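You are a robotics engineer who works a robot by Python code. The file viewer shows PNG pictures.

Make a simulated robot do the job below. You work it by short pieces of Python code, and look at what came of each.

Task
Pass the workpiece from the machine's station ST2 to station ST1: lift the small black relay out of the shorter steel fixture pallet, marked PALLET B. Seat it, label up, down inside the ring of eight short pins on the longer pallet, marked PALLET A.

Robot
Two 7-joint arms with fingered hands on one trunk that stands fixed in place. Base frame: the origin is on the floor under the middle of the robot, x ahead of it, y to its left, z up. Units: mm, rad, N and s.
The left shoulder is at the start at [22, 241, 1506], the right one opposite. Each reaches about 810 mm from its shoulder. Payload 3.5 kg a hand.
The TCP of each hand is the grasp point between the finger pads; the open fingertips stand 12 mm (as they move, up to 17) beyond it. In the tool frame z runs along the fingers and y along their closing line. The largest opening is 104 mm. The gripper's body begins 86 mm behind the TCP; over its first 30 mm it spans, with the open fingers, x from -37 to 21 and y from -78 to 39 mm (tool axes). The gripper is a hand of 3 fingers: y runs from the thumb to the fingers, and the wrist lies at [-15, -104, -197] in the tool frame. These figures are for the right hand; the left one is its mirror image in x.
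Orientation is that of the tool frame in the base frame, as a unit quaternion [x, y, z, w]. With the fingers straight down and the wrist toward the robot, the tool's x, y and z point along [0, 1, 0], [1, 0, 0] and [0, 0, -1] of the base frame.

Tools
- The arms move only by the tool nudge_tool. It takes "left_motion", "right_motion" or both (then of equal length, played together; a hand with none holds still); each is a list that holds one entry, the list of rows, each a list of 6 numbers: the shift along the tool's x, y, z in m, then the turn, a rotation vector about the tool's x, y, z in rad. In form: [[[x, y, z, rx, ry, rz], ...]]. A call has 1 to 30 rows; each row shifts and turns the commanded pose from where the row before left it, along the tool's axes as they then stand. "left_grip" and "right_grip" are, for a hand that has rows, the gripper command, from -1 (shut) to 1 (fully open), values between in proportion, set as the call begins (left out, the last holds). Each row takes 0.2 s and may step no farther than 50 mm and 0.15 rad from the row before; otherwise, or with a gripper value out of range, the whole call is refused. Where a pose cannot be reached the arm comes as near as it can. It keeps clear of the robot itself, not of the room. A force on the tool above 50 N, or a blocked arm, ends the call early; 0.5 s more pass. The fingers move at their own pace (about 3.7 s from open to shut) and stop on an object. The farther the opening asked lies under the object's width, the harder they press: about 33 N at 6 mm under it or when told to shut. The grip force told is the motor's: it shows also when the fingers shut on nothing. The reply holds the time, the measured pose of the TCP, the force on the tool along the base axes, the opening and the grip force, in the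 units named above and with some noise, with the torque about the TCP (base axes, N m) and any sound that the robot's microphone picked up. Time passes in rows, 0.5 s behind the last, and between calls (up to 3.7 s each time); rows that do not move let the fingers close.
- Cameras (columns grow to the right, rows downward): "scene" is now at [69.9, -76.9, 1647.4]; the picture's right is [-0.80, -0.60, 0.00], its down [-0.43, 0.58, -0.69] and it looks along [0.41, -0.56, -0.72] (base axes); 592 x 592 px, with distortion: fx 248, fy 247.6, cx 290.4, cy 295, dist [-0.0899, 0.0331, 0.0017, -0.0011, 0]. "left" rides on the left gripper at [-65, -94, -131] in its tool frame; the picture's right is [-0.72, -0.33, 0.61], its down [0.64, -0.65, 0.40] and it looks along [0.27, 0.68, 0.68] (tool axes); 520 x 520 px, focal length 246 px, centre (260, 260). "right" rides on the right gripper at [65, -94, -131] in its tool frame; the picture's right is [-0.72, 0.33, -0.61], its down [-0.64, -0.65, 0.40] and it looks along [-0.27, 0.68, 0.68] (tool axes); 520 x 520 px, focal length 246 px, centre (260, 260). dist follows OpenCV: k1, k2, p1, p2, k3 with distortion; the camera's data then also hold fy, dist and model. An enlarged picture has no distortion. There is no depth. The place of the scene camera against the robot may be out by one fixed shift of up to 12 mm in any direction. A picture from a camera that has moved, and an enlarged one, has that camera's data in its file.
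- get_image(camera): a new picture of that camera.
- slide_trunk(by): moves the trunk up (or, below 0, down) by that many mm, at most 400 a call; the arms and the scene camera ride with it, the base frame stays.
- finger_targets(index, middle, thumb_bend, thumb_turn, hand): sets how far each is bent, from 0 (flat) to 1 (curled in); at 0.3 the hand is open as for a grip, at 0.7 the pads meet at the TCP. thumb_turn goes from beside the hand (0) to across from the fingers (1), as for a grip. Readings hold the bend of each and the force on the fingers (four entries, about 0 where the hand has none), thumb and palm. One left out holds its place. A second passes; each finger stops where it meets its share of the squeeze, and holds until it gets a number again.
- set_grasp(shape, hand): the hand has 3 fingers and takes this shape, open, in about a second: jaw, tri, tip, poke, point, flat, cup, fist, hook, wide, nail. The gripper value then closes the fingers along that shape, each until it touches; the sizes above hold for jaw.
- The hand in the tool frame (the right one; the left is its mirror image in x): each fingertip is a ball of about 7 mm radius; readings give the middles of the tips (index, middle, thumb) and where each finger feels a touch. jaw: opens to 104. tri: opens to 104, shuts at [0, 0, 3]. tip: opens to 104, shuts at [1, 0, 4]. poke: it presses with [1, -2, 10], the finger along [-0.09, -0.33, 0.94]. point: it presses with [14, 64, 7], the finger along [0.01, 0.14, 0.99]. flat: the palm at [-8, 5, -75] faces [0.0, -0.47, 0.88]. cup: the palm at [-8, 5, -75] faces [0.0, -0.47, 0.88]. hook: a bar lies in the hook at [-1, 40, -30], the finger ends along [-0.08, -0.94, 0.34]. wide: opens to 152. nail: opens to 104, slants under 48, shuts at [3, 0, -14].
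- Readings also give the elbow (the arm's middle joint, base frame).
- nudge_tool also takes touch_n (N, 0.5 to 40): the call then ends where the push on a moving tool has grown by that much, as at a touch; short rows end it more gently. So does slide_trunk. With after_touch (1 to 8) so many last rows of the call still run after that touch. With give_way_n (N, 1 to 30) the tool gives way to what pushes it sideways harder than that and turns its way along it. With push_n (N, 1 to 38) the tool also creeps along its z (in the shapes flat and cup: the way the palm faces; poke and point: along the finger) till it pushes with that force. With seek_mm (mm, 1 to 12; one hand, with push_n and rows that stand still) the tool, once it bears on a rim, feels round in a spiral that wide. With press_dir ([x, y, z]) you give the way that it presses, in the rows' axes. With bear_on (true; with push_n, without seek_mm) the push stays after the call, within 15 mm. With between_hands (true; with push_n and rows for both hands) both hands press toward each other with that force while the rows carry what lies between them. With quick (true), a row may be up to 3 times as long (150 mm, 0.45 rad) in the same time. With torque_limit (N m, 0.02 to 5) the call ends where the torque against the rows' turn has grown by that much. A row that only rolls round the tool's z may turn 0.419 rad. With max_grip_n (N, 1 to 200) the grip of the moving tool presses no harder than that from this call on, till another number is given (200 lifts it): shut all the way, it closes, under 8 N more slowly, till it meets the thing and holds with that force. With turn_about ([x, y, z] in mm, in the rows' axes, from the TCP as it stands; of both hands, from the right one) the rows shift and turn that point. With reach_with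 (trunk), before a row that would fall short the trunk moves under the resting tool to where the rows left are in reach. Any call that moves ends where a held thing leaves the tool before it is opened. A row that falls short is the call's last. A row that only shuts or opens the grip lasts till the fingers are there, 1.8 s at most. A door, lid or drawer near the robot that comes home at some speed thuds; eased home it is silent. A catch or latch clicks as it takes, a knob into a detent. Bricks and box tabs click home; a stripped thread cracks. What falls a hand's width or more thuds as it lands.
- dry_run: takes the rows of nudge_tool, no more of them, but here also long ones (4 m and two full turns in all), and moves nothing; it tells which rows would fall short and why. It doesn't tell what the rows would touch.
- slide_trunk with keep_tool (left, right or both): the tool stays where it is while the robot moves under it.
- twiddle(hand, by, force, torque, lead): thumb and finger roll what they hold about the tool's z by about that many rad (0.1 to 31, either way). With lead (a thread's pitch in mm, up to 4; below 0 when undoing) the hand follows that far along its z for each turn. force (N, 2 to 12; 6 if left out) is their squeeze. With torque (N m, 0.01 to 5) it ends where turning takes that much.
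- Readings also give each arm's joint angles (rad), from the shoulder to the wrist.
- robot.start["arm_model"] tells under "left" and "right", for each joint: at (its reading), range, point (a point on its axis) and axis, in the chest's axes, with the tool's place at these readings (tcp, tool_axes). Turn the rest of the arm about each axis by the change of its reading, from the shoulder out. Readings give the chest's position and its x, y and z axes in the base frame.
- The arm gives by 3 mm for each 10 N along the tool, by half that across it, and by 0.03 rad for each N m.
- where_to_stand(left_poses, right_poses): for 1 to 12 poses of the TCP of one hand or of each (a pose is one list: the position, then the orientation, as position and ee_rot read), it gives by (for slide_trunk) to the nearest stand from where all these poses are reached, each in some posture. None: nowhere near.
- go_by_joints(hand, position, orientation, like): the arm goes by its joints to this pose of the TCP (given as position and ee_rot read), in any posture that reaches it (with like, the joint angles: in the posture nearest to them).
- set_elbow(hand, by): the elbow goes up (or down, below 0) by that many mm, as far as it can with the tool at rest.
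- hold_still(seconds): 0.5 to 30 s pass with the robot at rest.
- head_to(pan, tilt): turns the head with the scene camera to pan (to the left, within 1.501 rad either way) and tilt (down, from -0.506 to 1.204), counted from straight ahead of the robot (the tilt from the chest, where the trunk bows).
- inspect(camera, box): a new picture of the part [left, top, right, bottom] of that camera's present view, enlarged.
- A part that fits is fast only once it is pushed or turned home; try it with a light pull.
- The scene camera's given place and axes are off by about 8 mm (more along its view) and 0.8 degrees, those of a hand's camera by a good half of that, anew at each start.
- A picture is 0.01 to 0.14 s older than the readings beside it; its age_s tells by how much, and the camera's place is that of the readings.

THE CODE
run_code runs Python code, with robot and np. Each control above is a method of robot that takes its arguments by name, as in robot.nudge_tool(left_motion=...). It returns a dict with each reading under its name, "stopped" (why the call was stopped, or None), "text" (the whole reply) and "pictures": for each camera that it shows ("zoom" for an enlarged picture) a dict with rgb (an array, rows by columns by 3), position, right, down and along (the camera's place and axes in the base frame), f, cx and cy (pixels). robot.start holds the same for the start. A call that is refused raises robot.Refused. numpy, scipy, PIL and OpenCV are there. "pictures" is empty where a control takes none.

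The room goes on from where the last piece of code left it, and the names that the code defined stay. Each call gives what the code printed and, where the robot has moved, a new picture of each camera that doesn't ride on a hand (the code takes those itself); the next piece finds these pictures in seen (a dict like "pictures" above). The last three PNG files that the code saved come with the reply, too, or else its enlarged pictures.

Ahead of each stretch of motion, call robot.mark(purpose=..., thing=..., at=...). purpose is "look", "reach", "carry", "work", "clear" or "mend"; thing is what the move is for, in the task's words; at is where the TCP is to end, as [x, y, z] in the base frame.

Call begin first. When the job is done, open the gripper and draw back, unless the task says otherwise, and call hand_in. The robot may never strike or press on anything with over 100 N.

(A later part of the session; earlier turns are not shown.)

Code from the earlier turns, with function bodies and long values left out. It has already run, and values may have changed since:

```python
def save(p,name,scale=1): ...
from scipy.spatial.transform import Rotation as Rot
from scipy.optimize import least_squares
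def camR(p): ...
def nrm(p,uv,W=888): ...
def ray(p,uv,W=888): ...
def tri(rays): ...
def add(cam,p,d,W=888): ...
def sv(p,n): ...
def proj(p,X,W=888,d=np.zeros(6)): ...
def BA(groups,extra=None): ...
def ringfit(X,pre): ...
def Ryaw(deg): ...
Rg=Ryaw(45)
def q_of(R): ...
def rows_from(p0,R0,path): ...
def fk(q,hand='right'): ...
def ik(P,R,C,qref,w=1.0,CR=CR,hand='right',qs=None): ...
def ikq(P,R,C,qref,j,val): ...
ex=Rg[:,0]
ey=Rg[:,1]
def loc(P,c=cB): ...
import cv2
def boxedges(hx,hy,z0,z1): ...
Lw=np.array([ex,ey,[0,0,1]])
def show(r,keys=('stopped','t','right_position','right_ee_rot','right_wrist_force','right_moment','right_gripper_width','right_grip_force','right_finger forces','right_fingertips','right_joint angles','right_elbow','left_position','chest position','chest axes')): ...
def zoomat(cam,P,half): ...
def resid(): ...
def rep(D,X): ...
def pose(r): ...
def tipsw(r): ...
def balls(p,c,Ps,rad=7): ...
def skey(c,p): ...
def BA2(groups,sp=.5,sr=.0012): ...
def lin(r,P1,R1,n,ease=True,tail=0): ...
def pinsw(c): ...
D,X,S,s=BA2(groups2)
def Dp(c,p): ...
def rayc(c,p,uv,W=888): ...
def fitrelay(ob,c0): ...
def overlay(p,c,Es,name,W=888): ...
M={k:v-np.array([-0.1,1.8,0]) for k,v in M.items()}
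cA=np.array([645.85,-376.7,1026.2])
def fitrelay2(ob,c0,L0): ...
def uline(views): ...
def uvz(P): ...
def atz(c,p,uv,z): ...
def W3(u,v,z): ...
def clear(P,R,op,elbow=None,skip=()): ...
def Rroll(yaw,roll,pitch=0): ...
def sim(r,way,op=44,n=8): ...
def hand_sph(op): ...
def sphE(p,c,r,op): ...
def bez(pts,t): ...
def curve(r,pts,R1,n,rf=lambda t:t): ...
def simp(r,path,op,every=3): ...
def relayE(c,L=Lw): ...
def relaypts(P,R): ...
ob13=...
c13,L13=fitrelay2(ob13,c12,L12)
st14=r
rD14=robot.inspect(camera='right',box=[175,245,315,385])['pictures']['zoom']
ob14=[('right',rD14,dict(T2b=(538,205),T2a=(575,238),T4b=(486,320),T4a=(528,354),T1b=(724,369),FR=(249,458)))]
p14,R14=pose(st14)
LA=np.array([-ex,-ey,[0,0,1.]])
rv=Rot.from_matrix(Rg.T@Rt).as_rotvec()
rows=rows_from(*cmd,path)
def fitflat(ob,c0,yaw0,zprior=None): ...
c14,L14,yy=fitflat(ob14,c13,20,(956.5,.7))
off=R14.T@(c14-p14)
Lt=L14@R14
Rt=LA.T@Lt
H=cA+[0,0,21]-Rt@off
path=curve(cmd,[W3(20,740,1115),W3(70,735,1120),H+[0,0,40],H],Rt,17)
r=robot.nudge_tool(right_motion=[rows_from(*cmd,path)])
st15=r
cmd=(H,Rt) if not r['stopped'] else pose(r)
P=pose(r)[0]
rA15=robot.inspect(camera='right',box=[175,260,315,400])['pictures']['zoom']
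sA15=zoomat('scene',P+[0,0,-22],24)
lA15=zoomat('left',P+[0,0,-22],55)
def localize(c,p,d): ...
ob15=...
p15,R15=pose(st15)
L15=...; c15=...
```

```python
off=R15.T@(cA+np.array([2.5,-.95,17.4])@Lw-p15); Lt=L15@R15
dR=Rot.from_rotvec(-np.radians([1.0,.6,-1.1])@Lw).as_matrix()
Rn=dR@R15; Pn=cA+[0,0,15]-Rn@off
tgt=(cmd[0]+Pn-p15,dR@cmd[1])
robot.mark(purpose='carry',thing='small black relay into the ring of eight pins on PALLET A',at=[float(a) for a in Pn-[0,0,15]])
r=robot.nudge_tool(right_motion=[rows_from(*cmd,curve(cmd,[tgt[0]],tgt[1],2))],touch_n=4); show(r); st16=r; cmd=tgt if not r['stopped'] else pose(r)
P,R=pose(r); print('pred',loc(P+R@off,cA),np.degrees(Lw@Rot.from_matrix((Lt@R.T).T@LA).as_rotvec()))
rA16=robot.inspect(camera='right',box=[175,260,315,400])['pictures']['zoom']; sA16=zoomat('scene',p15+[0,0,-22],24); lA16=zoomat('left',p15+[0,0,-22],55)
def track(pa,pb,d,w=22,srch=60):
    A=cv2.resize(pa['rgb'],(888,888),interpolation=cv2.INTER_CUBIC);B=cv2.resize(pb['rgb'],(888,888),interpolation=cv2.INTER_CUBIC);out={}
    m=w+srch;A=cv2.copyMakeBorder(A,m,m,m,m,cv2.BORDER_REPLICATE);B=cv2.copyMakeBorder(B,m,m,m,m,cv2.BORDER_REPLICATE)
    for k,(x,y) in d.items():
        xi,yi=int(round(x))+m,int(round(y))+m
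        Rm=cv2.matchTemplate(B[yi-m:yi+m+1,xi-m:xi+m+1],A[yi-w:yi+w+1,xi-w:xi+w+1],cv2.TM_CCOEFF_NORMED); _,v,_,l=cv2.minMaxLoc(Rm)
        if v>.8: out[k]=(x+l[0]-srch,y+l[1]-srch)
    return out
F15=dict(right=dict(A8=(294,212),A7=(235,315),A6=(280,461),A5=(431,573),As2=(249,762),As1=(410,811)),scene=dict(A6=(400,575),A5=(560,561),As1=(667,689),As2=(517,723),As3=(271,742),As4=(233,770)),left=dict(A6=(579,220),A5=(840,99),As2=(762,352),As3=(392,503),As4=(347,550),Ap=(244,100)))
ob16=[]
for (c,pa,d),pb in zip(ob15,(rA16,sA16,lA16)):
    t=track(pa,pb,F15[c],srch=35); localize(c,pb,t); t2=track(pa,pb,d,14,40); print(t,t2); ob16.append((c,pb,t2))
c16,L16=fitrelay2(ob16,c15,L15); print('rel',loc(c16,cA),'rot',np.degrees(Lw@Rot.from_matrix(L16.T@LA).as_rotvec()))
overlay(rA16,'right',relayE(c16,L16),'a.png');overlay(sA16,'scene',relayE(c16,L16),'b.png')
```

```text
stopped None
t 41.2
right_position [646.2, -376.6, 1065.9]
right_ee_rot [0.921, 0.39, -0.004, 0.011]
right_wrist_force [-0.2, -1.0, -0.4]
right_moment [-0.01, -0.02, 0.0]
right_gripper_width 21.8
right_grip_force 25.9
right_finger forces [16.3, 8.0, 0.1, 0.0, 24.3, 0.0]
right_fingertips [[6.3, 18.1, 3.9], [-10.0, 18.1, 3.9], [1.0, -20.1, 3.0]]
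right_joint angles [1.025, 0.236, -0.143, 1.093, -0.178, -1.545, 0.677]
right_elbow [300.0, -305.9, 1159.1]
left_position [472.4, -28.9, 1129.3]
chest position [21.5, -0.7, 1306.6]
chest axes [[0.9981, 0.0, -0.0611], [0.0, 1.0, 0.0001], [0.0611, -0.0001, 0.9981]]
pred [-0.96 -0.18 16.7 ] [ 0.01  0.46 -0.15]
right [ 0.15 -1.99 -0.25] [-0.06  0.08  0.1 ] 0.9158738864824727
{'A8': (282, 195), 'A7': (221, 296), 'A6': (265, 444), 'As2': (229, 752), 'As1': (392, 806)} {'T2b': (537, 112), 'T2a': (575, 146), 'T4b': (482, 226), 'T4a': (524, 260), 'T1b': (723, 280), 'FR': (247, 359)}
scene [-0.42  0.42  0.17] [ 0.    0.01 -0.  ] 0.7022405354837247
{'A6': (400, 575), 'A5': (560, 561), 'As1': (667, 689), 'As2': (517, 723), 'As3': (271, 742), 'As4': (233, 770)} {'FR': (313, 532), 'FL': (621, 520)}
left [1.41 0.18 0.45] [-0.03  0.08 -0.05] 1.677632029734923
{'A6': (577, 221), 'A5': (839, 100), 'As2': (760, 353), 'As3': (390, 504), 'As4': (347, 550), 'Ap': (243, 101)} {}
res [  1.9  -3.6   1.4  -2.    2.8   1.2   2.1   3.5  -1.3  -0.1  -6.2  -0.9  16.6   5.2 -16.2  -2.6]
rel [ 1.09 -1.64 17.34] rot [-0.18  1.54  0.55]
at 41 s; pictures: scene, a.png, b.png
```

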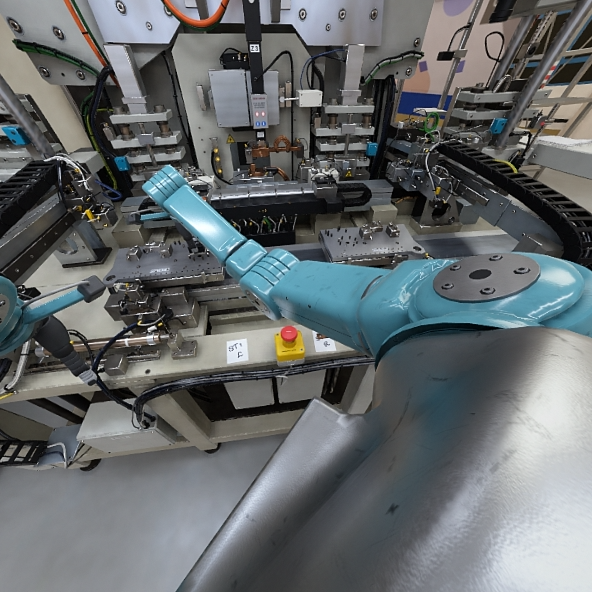

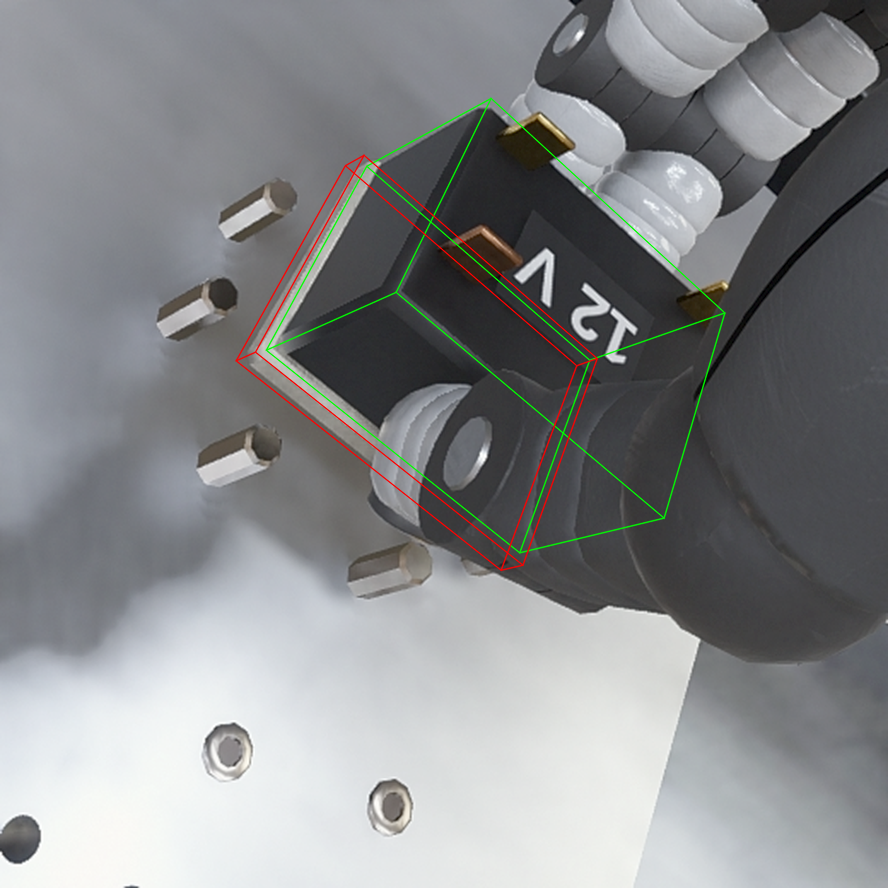

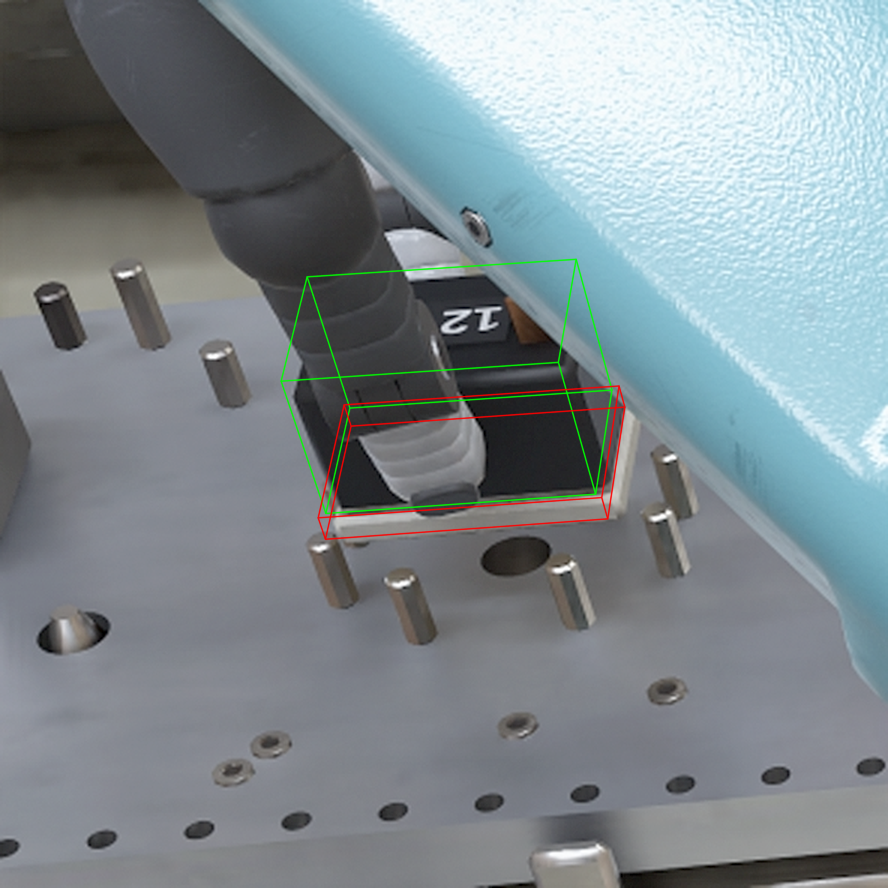

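```python
ob16[1][2].pop('FR')
c16,L16=fitrelay2(ob16,c15,L15); e=loc(c16,cA); print('rel',e,'rot',np.degrees(Lw@Rot.from_matrix(L16.T@LA).as_rotvec()))
assert np.abs(e[:2]).max()<1.8
corr=-0.6*(e[0]*ex+e[1]*ey)
zs=np.cumsum([2.5,3,3,3,2.5,2,1.5,1.5,1.5,1.5])
path=[(cmd[0]+corr-[0,0,z],cmd[1]) for z in zs]
robot.mark(purpose='carry',thing='small black relay into the ring of eight pins on PALLET A',at=[646.6,-376.3,1049.2])
r=robot.nudge_tool(right_motion=[rows_from(*cmd,path)],touch_n=5); show(r); print(r.get('right_touch'),r.get('heard')); st17=r; cmd=path[-1] if not r['stopped'] else pose(r)
P,R=pose(r); print('pred',loc(P+R@off,cA))
rA17=robot.inspect(camera='right',box=[175,260,315,400])['pictures']['zoom']; sA17=zoomat('scene',p15+[0,0,-22],24); lA17=zoomat('left',p15+[0,0,-22],55)
overlay(rA17,'right',[],'a.png');overlay(sA17,'scene',[],'b.png');overlay(lA17,'left',[],'c.png')
```

```text
res [ 0.3 -0.9 -0.2  0.1  0.4 -0.7 -0.4  1.3 -2.1  0.6  1.9  0.2 -0.8 -0.7]
rel [-0.98  0.01 15.21] rot [-0.   -0.13 -0.52]
stopped stopped in row 4 (right hand): the force on the tool changed by as much as was asked; the commanded pose now lies on the row's line, as far along as the tool got
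t 42.6
right_position [647.5, -377.5, 1061.7]
right_ee_rot [0.921, 0.39, -0.003, 0.011]
right_wrist_force [1.2, 0.8, 0.8]
right_moment [-0.02, -0.05, 0.0]
right_gripper_width 22.0
right_grip_force 26.0
right_finger forces [16.7, 8.7, 0.0, 0.0, 25.1, 0.0]
right_fingertips [[4.4, 17.7, 4.4], [-10.0, 18.1, 3.9], [1.0, -20.1, 3.0]]
right_joint angles [1.023, 0.234, -0.141, 1.077, -0.182, -1.527, 0.681]
right_elbow [301.8, -304.9, 1157.2]
left_position [472.2, -28.6, 1129.2]
chest position [21.3, -0.4, 1306.6]
chest axes [[0.9981, 0.0, -0.0609], [0.0, 1.0, -0.0001], [0.0609, 0.0001, 0.9981]]
[[5.7, 14.3, 4.3], [-10.0, 14.0, 3.6], [0.6, -15.6, 2.3]] None
pred [-0.63  1.39 12.5 ]
at 43 s; pictures: scene, a.png, b.png, c.png
```

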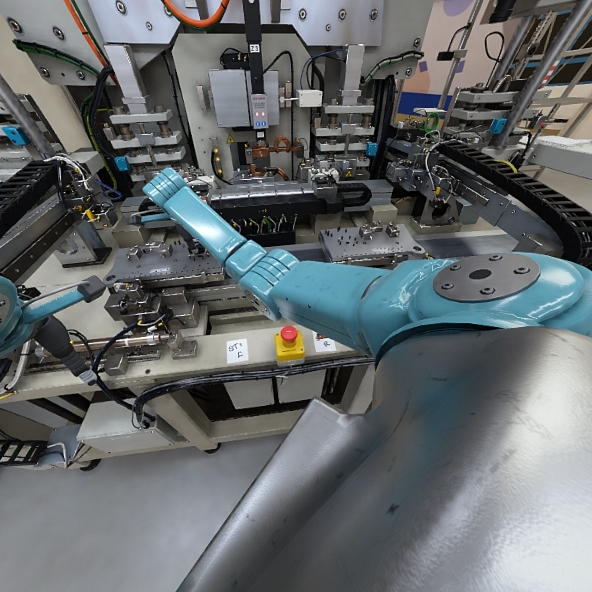

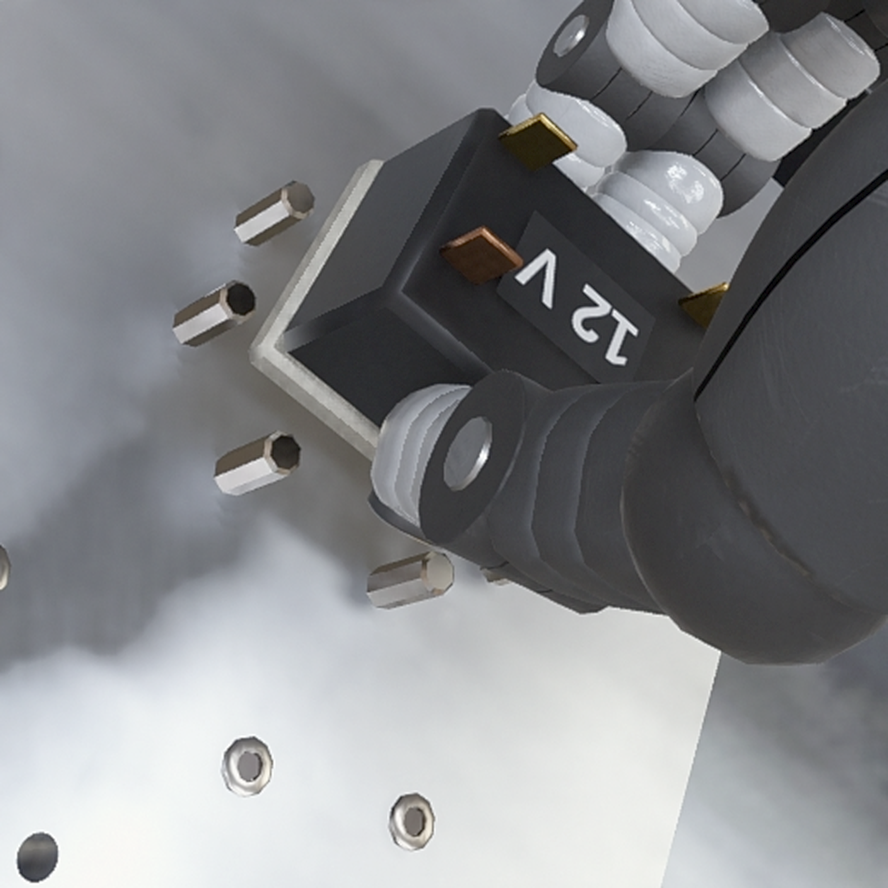

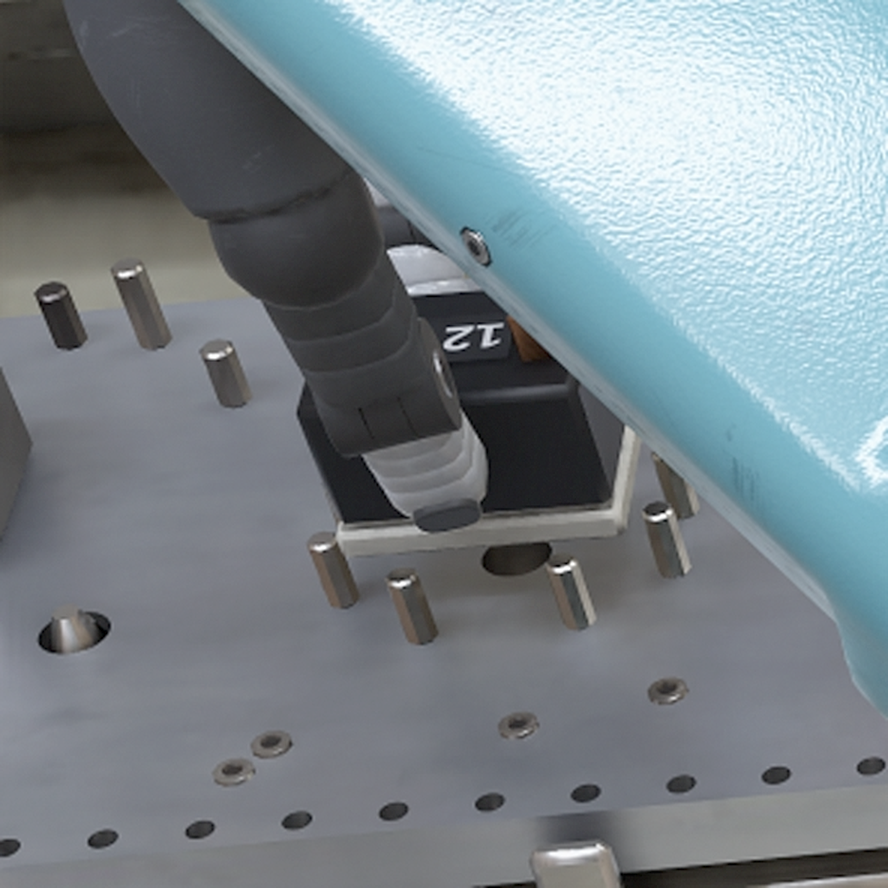

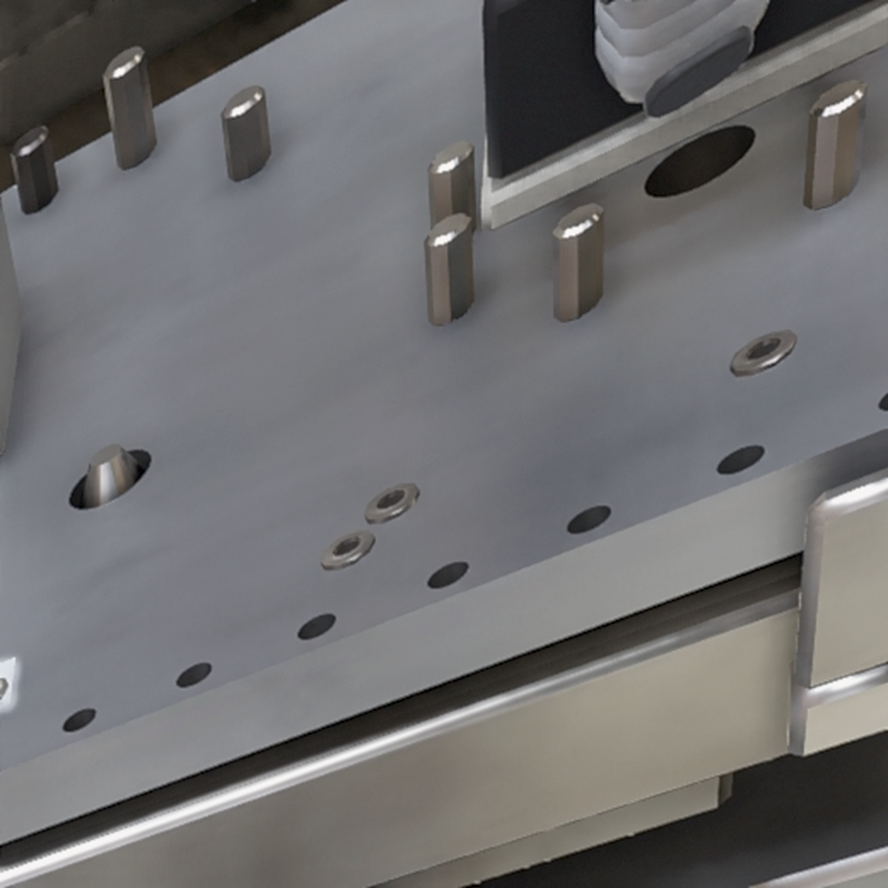

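```python
localize('right',rA17,dict(A8=(299,198),A7=(240,298),A6=(285,451),A5=(438,573),As2=(249,766),As1=(414,821)))
localize('scene',sA17,dict(A4=(656,509),A5=(561,562),A6=(401,575),A7=(321,540),As1=(668,689),As2=(517,723),As3=(271,742),As4=(233,770)))
localize('left',lA17,track(lA15,lA17,dict(F15['left'],A7=(448,229)),srch=12))
ob17=[('right',rA17,dict(T2b=(540,114),T2a=(578,147),T4b=(483,226),T4a=(524,261),T1b=(725,283),FR=(249,359))),('scene',sA17,dict(FR=(343,558),FL=(623,536))),('left',lA17,dict(FR=(486,229)))]
p17,R17=pose(st17)
for ob in (ob17[:1],ob17):
    c17,L17=fitrelay2(ob,c16,L16); print('rel',loc(c17,cA),'rot',np.degrees(Lw@Rot.from_matrix(L17.T@LA).as_rotvec()),R17.T@(c17-p17))
for i in range(1,9): print(i,loc(X['A%d'%i],cA))
print(st17['text'])
```

```text
right [ 0.6   0.53 -0.42] [0.04 0.02 0.04] 2.019245753135806
scene [-0.33  0.69 -0.24] [0.04 0.02 0.02] 1.4540745754349018
left [ 1.79 -0.35 -0.04] [ 0.    0.02 -0.01] 1.5791744524932483
res [-0.1 -2.2 -0.5  0.3  0.1 -0.3  0.3  1.2 -0.6  0.9  0.8  0.2]
rel [-0.22  1.07 11.71] rot [-0.48 -0.49 -1.16] [-0.47 -1.1  23.78]
res [ 0.5 -3.  -0.  -0.3  1.   0.5  1.2  2.1 -0.8  0.4 -1.6 -0.9  3.4 -1.1 -6.2 -0.7  3.4  2.7]
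rel [ 0.42  0.78 12.17] rot [-0.63  0.17 -0.7 ] [ 0.16 -1.37 23.3 ]
1 [11.95 19.61 11.75]
2 [-12.02  19.53  11.78]
3 [-25.49   7.89  11.88]
4 [-25.5   -8.09  11.95]
5 [-12.01 -19.44  11.88]
6 [ 11.99 -19.5   11.94]
7 [25.42 -8.18 12.08]
8 [25.42  7.97 11.85]
t: 42.6
left_position: [472.2, -28.6, 1129.2]
left_ee_rot: [0.707, 0.708, 0.0, 0.0]
left_wrist_force: [0.0, -0.5, 0.8]
left_moment: [0.0, -0.03, 0.02]
left_gripper_width: 103.5
left_grip_force: 0.0
left_shape: jaw
left_bend: [0.3, 0.3, 0.3, 0.97]
left_finger forces: [0.0, 0.0, 0.0, 0.0, 0.0, 0.0]
left_fingertips: [[-7.1, 58.6, 2.4], [11.2, 59.0, 4.4], [0.4, -58.9, 1.6]]
left_joint angles: [1.087, -0.038, -0.92, 1.761, 0.307, -2.009, 1.025]
left_elbow: [307.7, 205.4, 1167.7]
right_position: [647.5, -377.5, 1061.7]
right_ee_rot: [0.921, 0.39, -0.003, 0.011]
right_wrist_force: [1.2, 0.8, 0.8]
right_moment: [-0.02, -0.05, 0.0]
right_gripper_width: 22.0
right_grip_force: 26.0
right_shape: jaw
right_bend: [0.62, 0.62, 0.6, 1.0]
right_finger forces: [16.7, 8.7, 0.0, 0.0, 25.1, 0.0]
right_fingertips: [[4.4, 17.7, 4.4], [-10.0, 18.1, 3.9], [1.0, -20.1, 3.0]]
right_touch: [[5.7, 14.3, 4.3], [-10.0, 14.0, 3.6], [0.6, -15.6, 2.3]]
right_joint angles: [1.023, 0.234, -0.141, 1.077, -0.182, -1.527, 0.681]
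right_elbow: [301.8, -304.9, 1157.2]
right joints allow a turn about the tool's z of: [0.524, -1.396]
trunk travel left (down, up): [-401.0, 353.0]
chest position: [21.3, -0.4, 1306.6]
chest axes: [[0.9981, 0.0, -0.0609], [0.0, 1.0, -0.0001], [0.0609, 0.0001, 0.9981]]
head pan, tilt: [-0.93, 0.805]
stopped in row 4 (right hand): the force on the tool changed by as much as was asked; the commanded pose now lies on the row's line, as far along as the tool got
at 43 s; pictures: none, as the robot has not moved
```

```python
dR=Rot.from_rotvec([0,0,np.radians(.4)]).as_matrix()
sh=-1.4*ey+0.1*ex
zs=np.cumsum([0,1,1.5,2,2.5,2.5,2,1.5,1.5,1.5,1.5])
path=[(p17+sh-[0,0,z],dR@R17) for z in zs]
robot.mark(purpose='carry',thing='small black relay into the ring of eight pins on PALLET A',at=[646.6,-376.4,1049.5])
r=robot.nudge_tool(right_motion=[rows_from(p17,R17,path)],touch_n=5); show(r); print(r.get('right_touch'),r.get('heard')); st18=r
P,R=pose(r); print('pred',loc(P+R@off,cA))
rA18=robot.inspect(camera='right',box=[175,260,315,400])['pictures']['zoom']; sA18=zoomat('scene',p15+[0,0,-22],24); lA18=zoomat('left',p15+[0,0,-22],55)
overlay(rA18,'right',[],'a.png');overlay(sA18,'scene',[],'b.png');overlay(lA18,'left',[],'c.png')
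```

```text
stopped stopped in row 10 (right hand): the force on the tool changed by as much as was asked; the commanded pose now lies on the row's line, as far along as the tool got
t 45.1
right_position [647.5, -375.0, 1051.2]
right_ee_rot [0.919, 0.393, -0.002, 0.012]
right_wrist_force [0.9, -0.1, -0.1]
right_moment [-0.04, -0.06, -0.01]
right_gripper_width 21.7
right_grip_force 26.2
right_finger forces [18.1, 8.6, 0.0, 0.0, 25.4, 0.0]
right_fingertips [[4.4, 17.7, 4.4], [-11.9, 18.5, 3.6], [0.1, -20.6, 3.7]]
right_joint angles [0.998, 0.232, -0.14, 1.089, -0.18, -1.513, 0.682]
right_elbow [296.8, -304.6, 1154.8]
left_position [472.2, -28.6, 1129.3]
chest position [21.4, -0.5, 1306.6]
chest axes [[0.9981, 0.0, -0.0609], [0.0, 1.0, -0.0001], [0.0609, 0.0001, 0.9981]]
[[5.7, 14.8, 3.9], [-12.8, 13.9, 4.0], [0.6, -15.9, 3.5]] None
pred [ 1.16 -0.31  1.99]
at 45 s; pictures: scene, a.png, b.png, c.png
```

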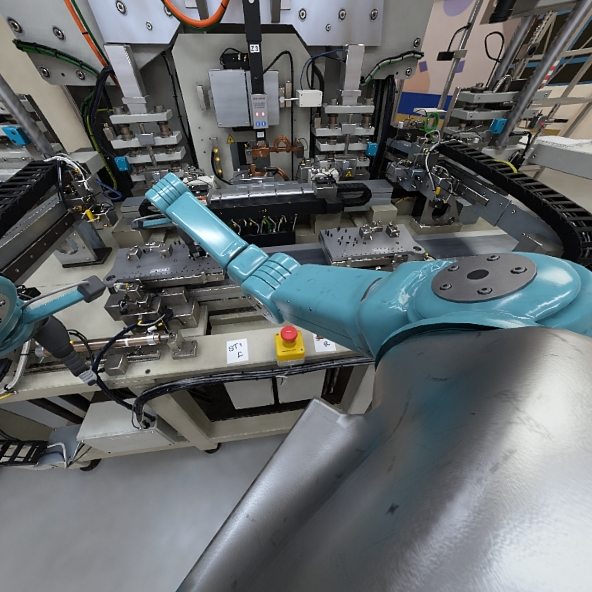

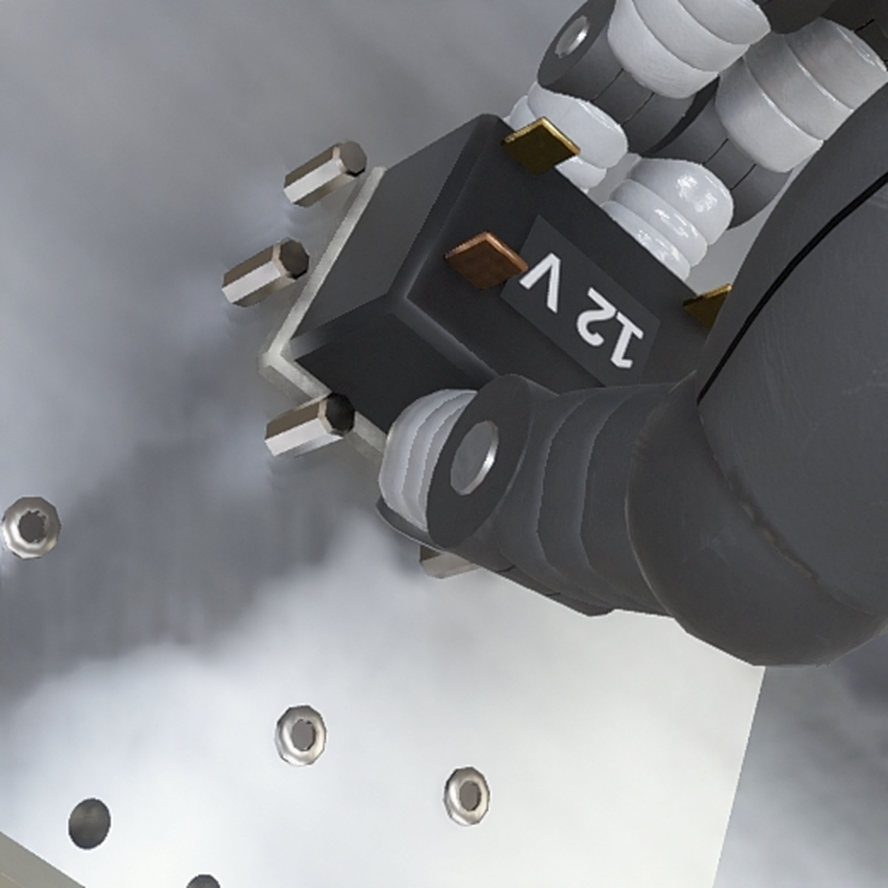

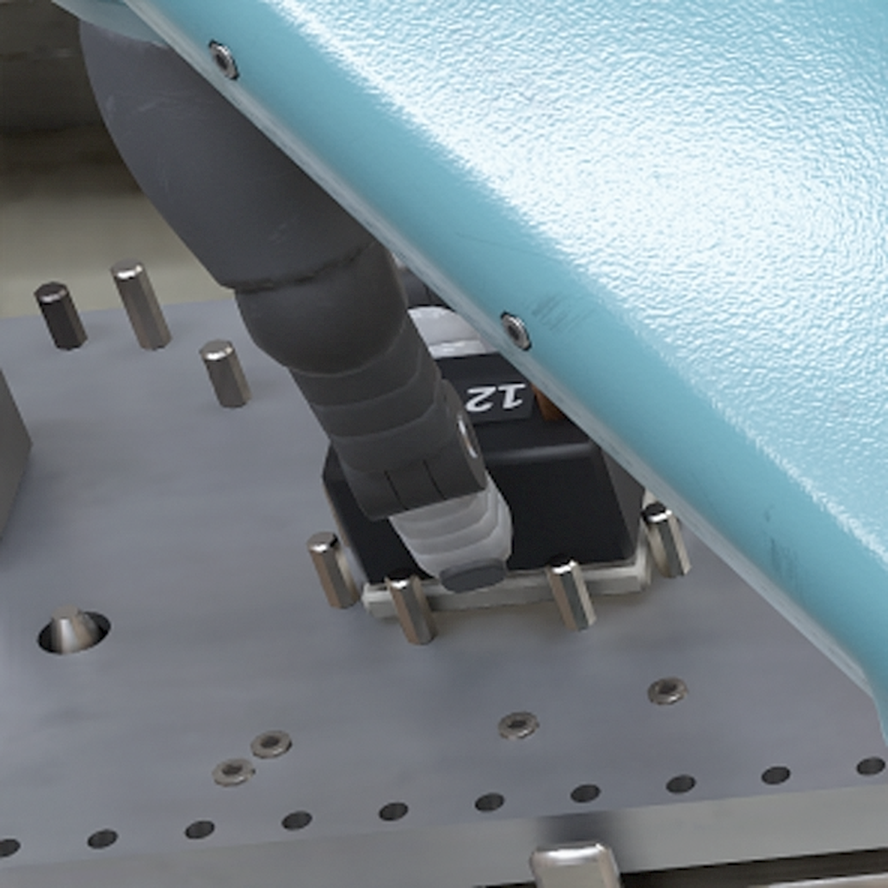

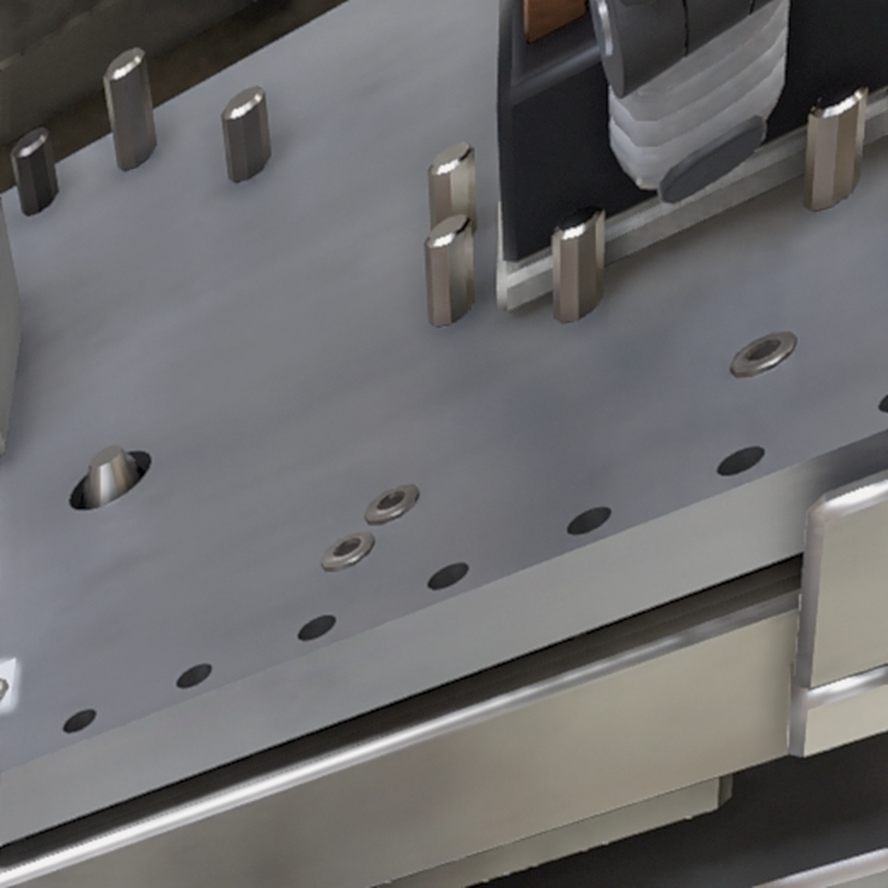

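```python
localize('right',rA18,dict(A8=(351,157),A7=(293,256),A6=(339,413),As2=(302,736),As1=(468,796),As3=(33,527)))
localize('scene',sA18,dict(A4=(656,509),A7=(321,540),As1=(667,689),As2=(517,723),As3=(271,742),As4=(233,770)))
localize('left',lA18,track(lA15,lA18,dict(F15['left'],A7=(448,229)),srch=12))
ob18=[('right',rA18,dict(T2b=(543,118),T2a=(580,151),T4b=(487,231),T4a=(529,266),T1b=(729,284),FR=(258,368))),('scene',sA18,dict(FR=(368,618),FL=(645,592))),('left',lA18,dict(FR=(502,312)))]
p18,R18=pose(st18)
for ob in (ob18[:1],ob18):
    c18,L18=fitrelay2(ob,c17,L17); print('rel',loc(c18,cA),'rot',np.degrees(Lw@Rot.from_matrix(L18.T@LA).as_rotvec()),R18.T@(c18-p18))
print([loc(t,cA) for t in tipsw(st18)])
```

```text
right [ 0.21  0.81 -0.28] [-0.    0.11  0.11] 1.8525245735094131
scene [-0.6   0.59 -0.09] [0.02 0.01 0.04] 1.5990331869679721
left [ 1.   -0.35  0.72] [-0.04 -0.02 -0.02] 3.03217286734548
res [-0.9 -1.3  0.1  0.3  0.4 -0.1  0.1  0.5 -0.2  0.6  0.4 -0.1]
rel [-1.7  -0.84  1.82] rot [-0.23 -1.32 -0.11] [-3.75 -1.37 23.21]
res [-0.4 -2.1  0.4 -0.2  1.4  0.4  0.9  1.3 -1.1  0.9 -3.9 -1.   4.2 -0.9 -4.9 -1.4  2.6  0.4]
rel [-0.79 -1.51  2.42] rot [-0.11 -0.41  0.24] [-2.83 -2.01 22.58]
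[array([ 7.12, 17.65, 20.91]), array([-9.15, 18.8 , 21.94]), array([  1.95, -20.55,  20.88])]
at 45 s; pictures: none, as the robot has not moved
```

```python
robot.mark(purpose='clear',thing='small black relay, seated in PALLET A',at=[float(a) for a in p18-[0,0,1]])
r=robot.nudge_tool(right_motion=[rows_from(p18,R18,[(p18+0.5*ey-[0,0,1],R18)])+[[0.]*6]*3],right_grip=-0.06); show(r); print(r.get('right_touch'),r.get('heard')); st19=r
rA19=robot.inspect(camera='right',box=[175,260,315,400])['pictures']['zoom']; sA19=zoomat('scene',p15+[0,0,-22],24); lA19=zoomat('left',p15+[0,0,-22],55)
overlay(rA19,'right',[],'a.png');overlay(sA19,'scene',[],'b.png');overlay(lA19,'left',[],'c.png')
```

```text
stopped None
t 46.4
right_position [647.8, -375.2, 1049.4]
right_ee_rot [0.919, 0.394, -0.003, 0.011]
right_wrist_force [-0.9, 0.7, -0.8]
right_moment [0.03, 0.02, -0.02]
right_gripper_width 49.8
right_grip_force 0.1
right_finger forces [0.0, 0.1, 0.0, 0.0, 0.0, 0.0]
right_fingertips [[5.6, 34.9, 3.4], [-11.2, 33.9, 3.7], [0.2, -33.2, 2.9]]
right_joint angles [0.997, 0.232, -0.14, 1.087, -0.18, -1.51, 0.684]
right_elbow [293.6, -306.1, 1153.2]
left_position [472.5, -28.8, 1129.2]
chest position [21.6, -0.6, 1306.6]
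chest axes [[0.9981, 0.0, -0.0611], [0.0, 1.0, 0.0], [0.0611, 0.0, 0.9981]]
None None
at 46 s; pictures: scene, a.png, b.png, c.png
```

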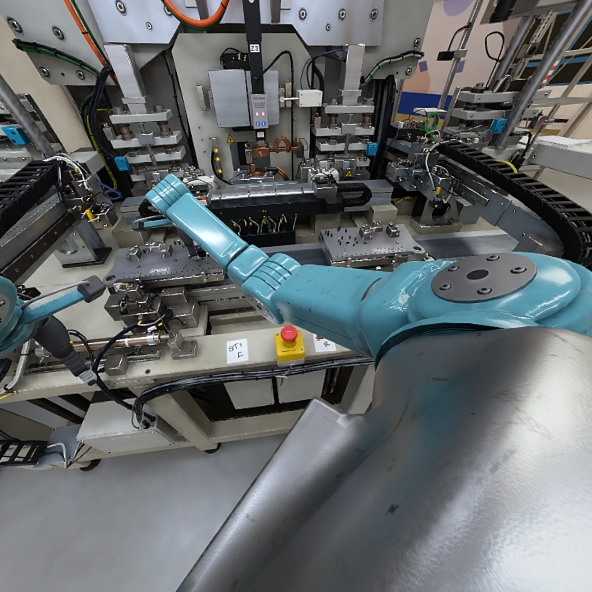

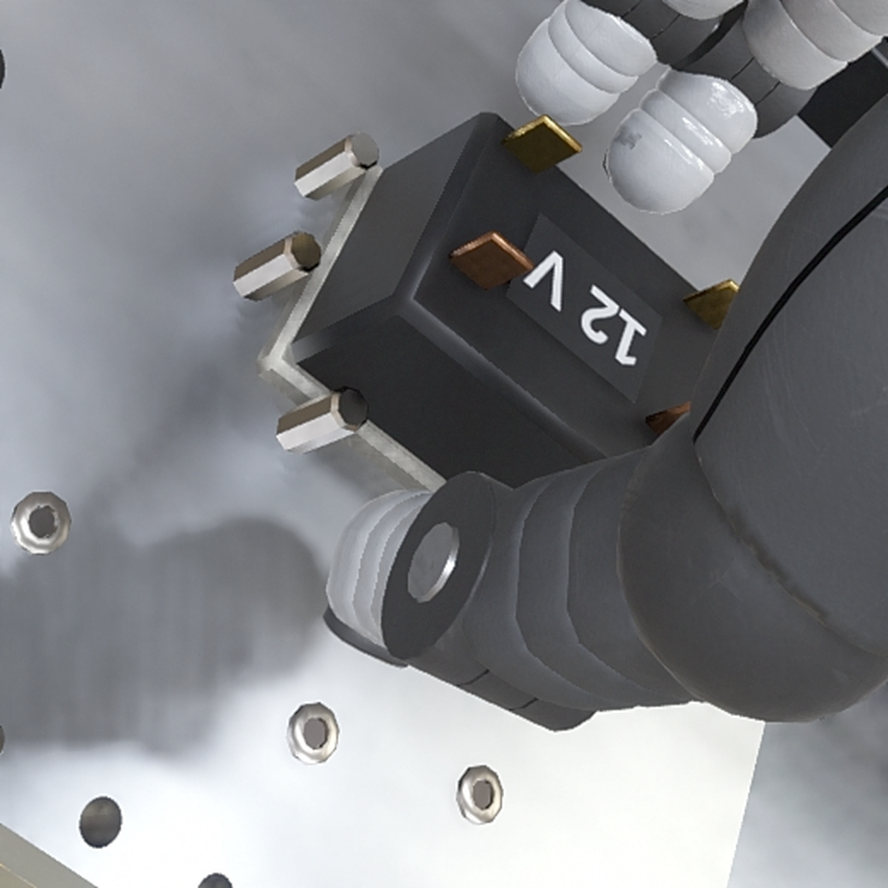

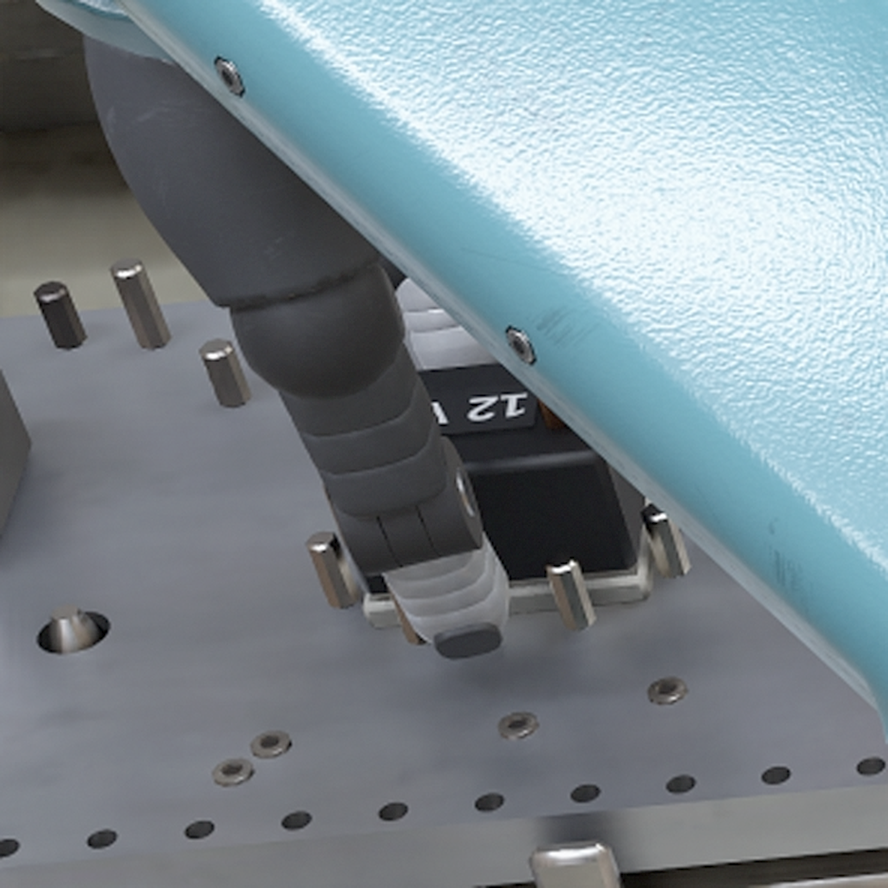

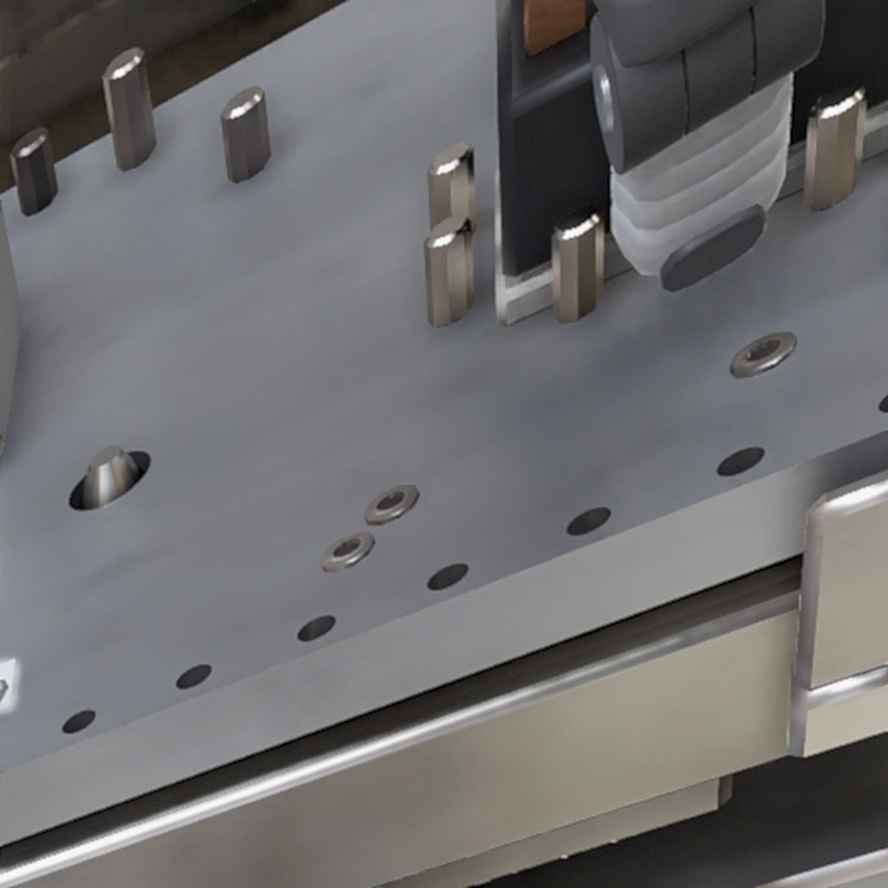

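```python
p19,R19=pose(st19); E=W3(150,700,1180)
path=curve(st19,[p19+[0,0,90],E],R19,9); simp(st19,path,60,every=8)
rows=rows_from(p19,R19,path); dr=robot.dry_run(right_motion=[rows])['text']; assert 'every row is in reach' in dr, dr
robot.mark(purpose='clear',thing='small black relay, seated in PALLET A',at=[float(a) for a in E])
r=robot.nudge_tool(right_motion=[rows],right_grip=1); show(r); print(r.get('heard')); st20=r
rA20=zoomat('right',cA+[0,0,15],50); sA20=zoomat('scene',cA+[0,0,15],22); sAll=robot.inspect(camera='scene',box=[100,140,440,480])['pictures']['zoom']
overlay(rA20,'right',[],'a.png');overlay(sA20,'scene',[],'b.png');sv(sAll,'c.png')
```

```text
0 [ 193.  723. 1054.] [ 1.01  0.23 -0.14  1.08 -0.18 -1.51  0.68] 0.0 [  -6.  427. 1156.]
8 [ 150.  700. 1180.] [ 1.12  0.3  -0.11  1.37 -0.14 -1.88  0.53] 0.0 [ -14.  448. 1187.]
[(-2, 'palApins', 'it', 0), (15, 'palA', 'it', 0), (59, 'stA', 'tt', 0), (88, 'conv', 'it', 0), (125, 'estop', 'fa9', 0), (142, 'under', 'it', 0), (168, 'estopbox', 'fa9', 0)] (125, 'estop', 'fa9', 0)
stopped None
t 48.7
right_position [599.8, -389.5, 1181.5]
right_ee_rot [0.919, 0.394, -0.003, 0.011]
right_wrist_force [0.3, 0.3, -0.1]
right_moment [0.03, -0.01, 0.02]
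right_gripper_width 98.3
right_grip_force 0.1
right_finger forces [0.1, 0.1, 0.0, 0.0, 0.0, 0.1]
right_fingertips [[4.8, 59.6, 3.0], [-9.9, 59.2, 3.6], [-0.1, -59.4, 1.6]]
right_joint angles [1.114, 0.295, -0.099, 1.382, -0.15, -1.89, 0.525]
right_elbow [309.3, -324.5, 1186.6]
left_position [472.4, -28.8, 1129.2]
chest position [21.6, -0.6, 1306.6]
chest axes [[0.9981, 0.0, -0.0611], [0.0, 1.0, 0.0], [0.0611, 0.0, 0.9981]]
None
at 49 s; pictures: scene, a.png, b.png, c.png
```

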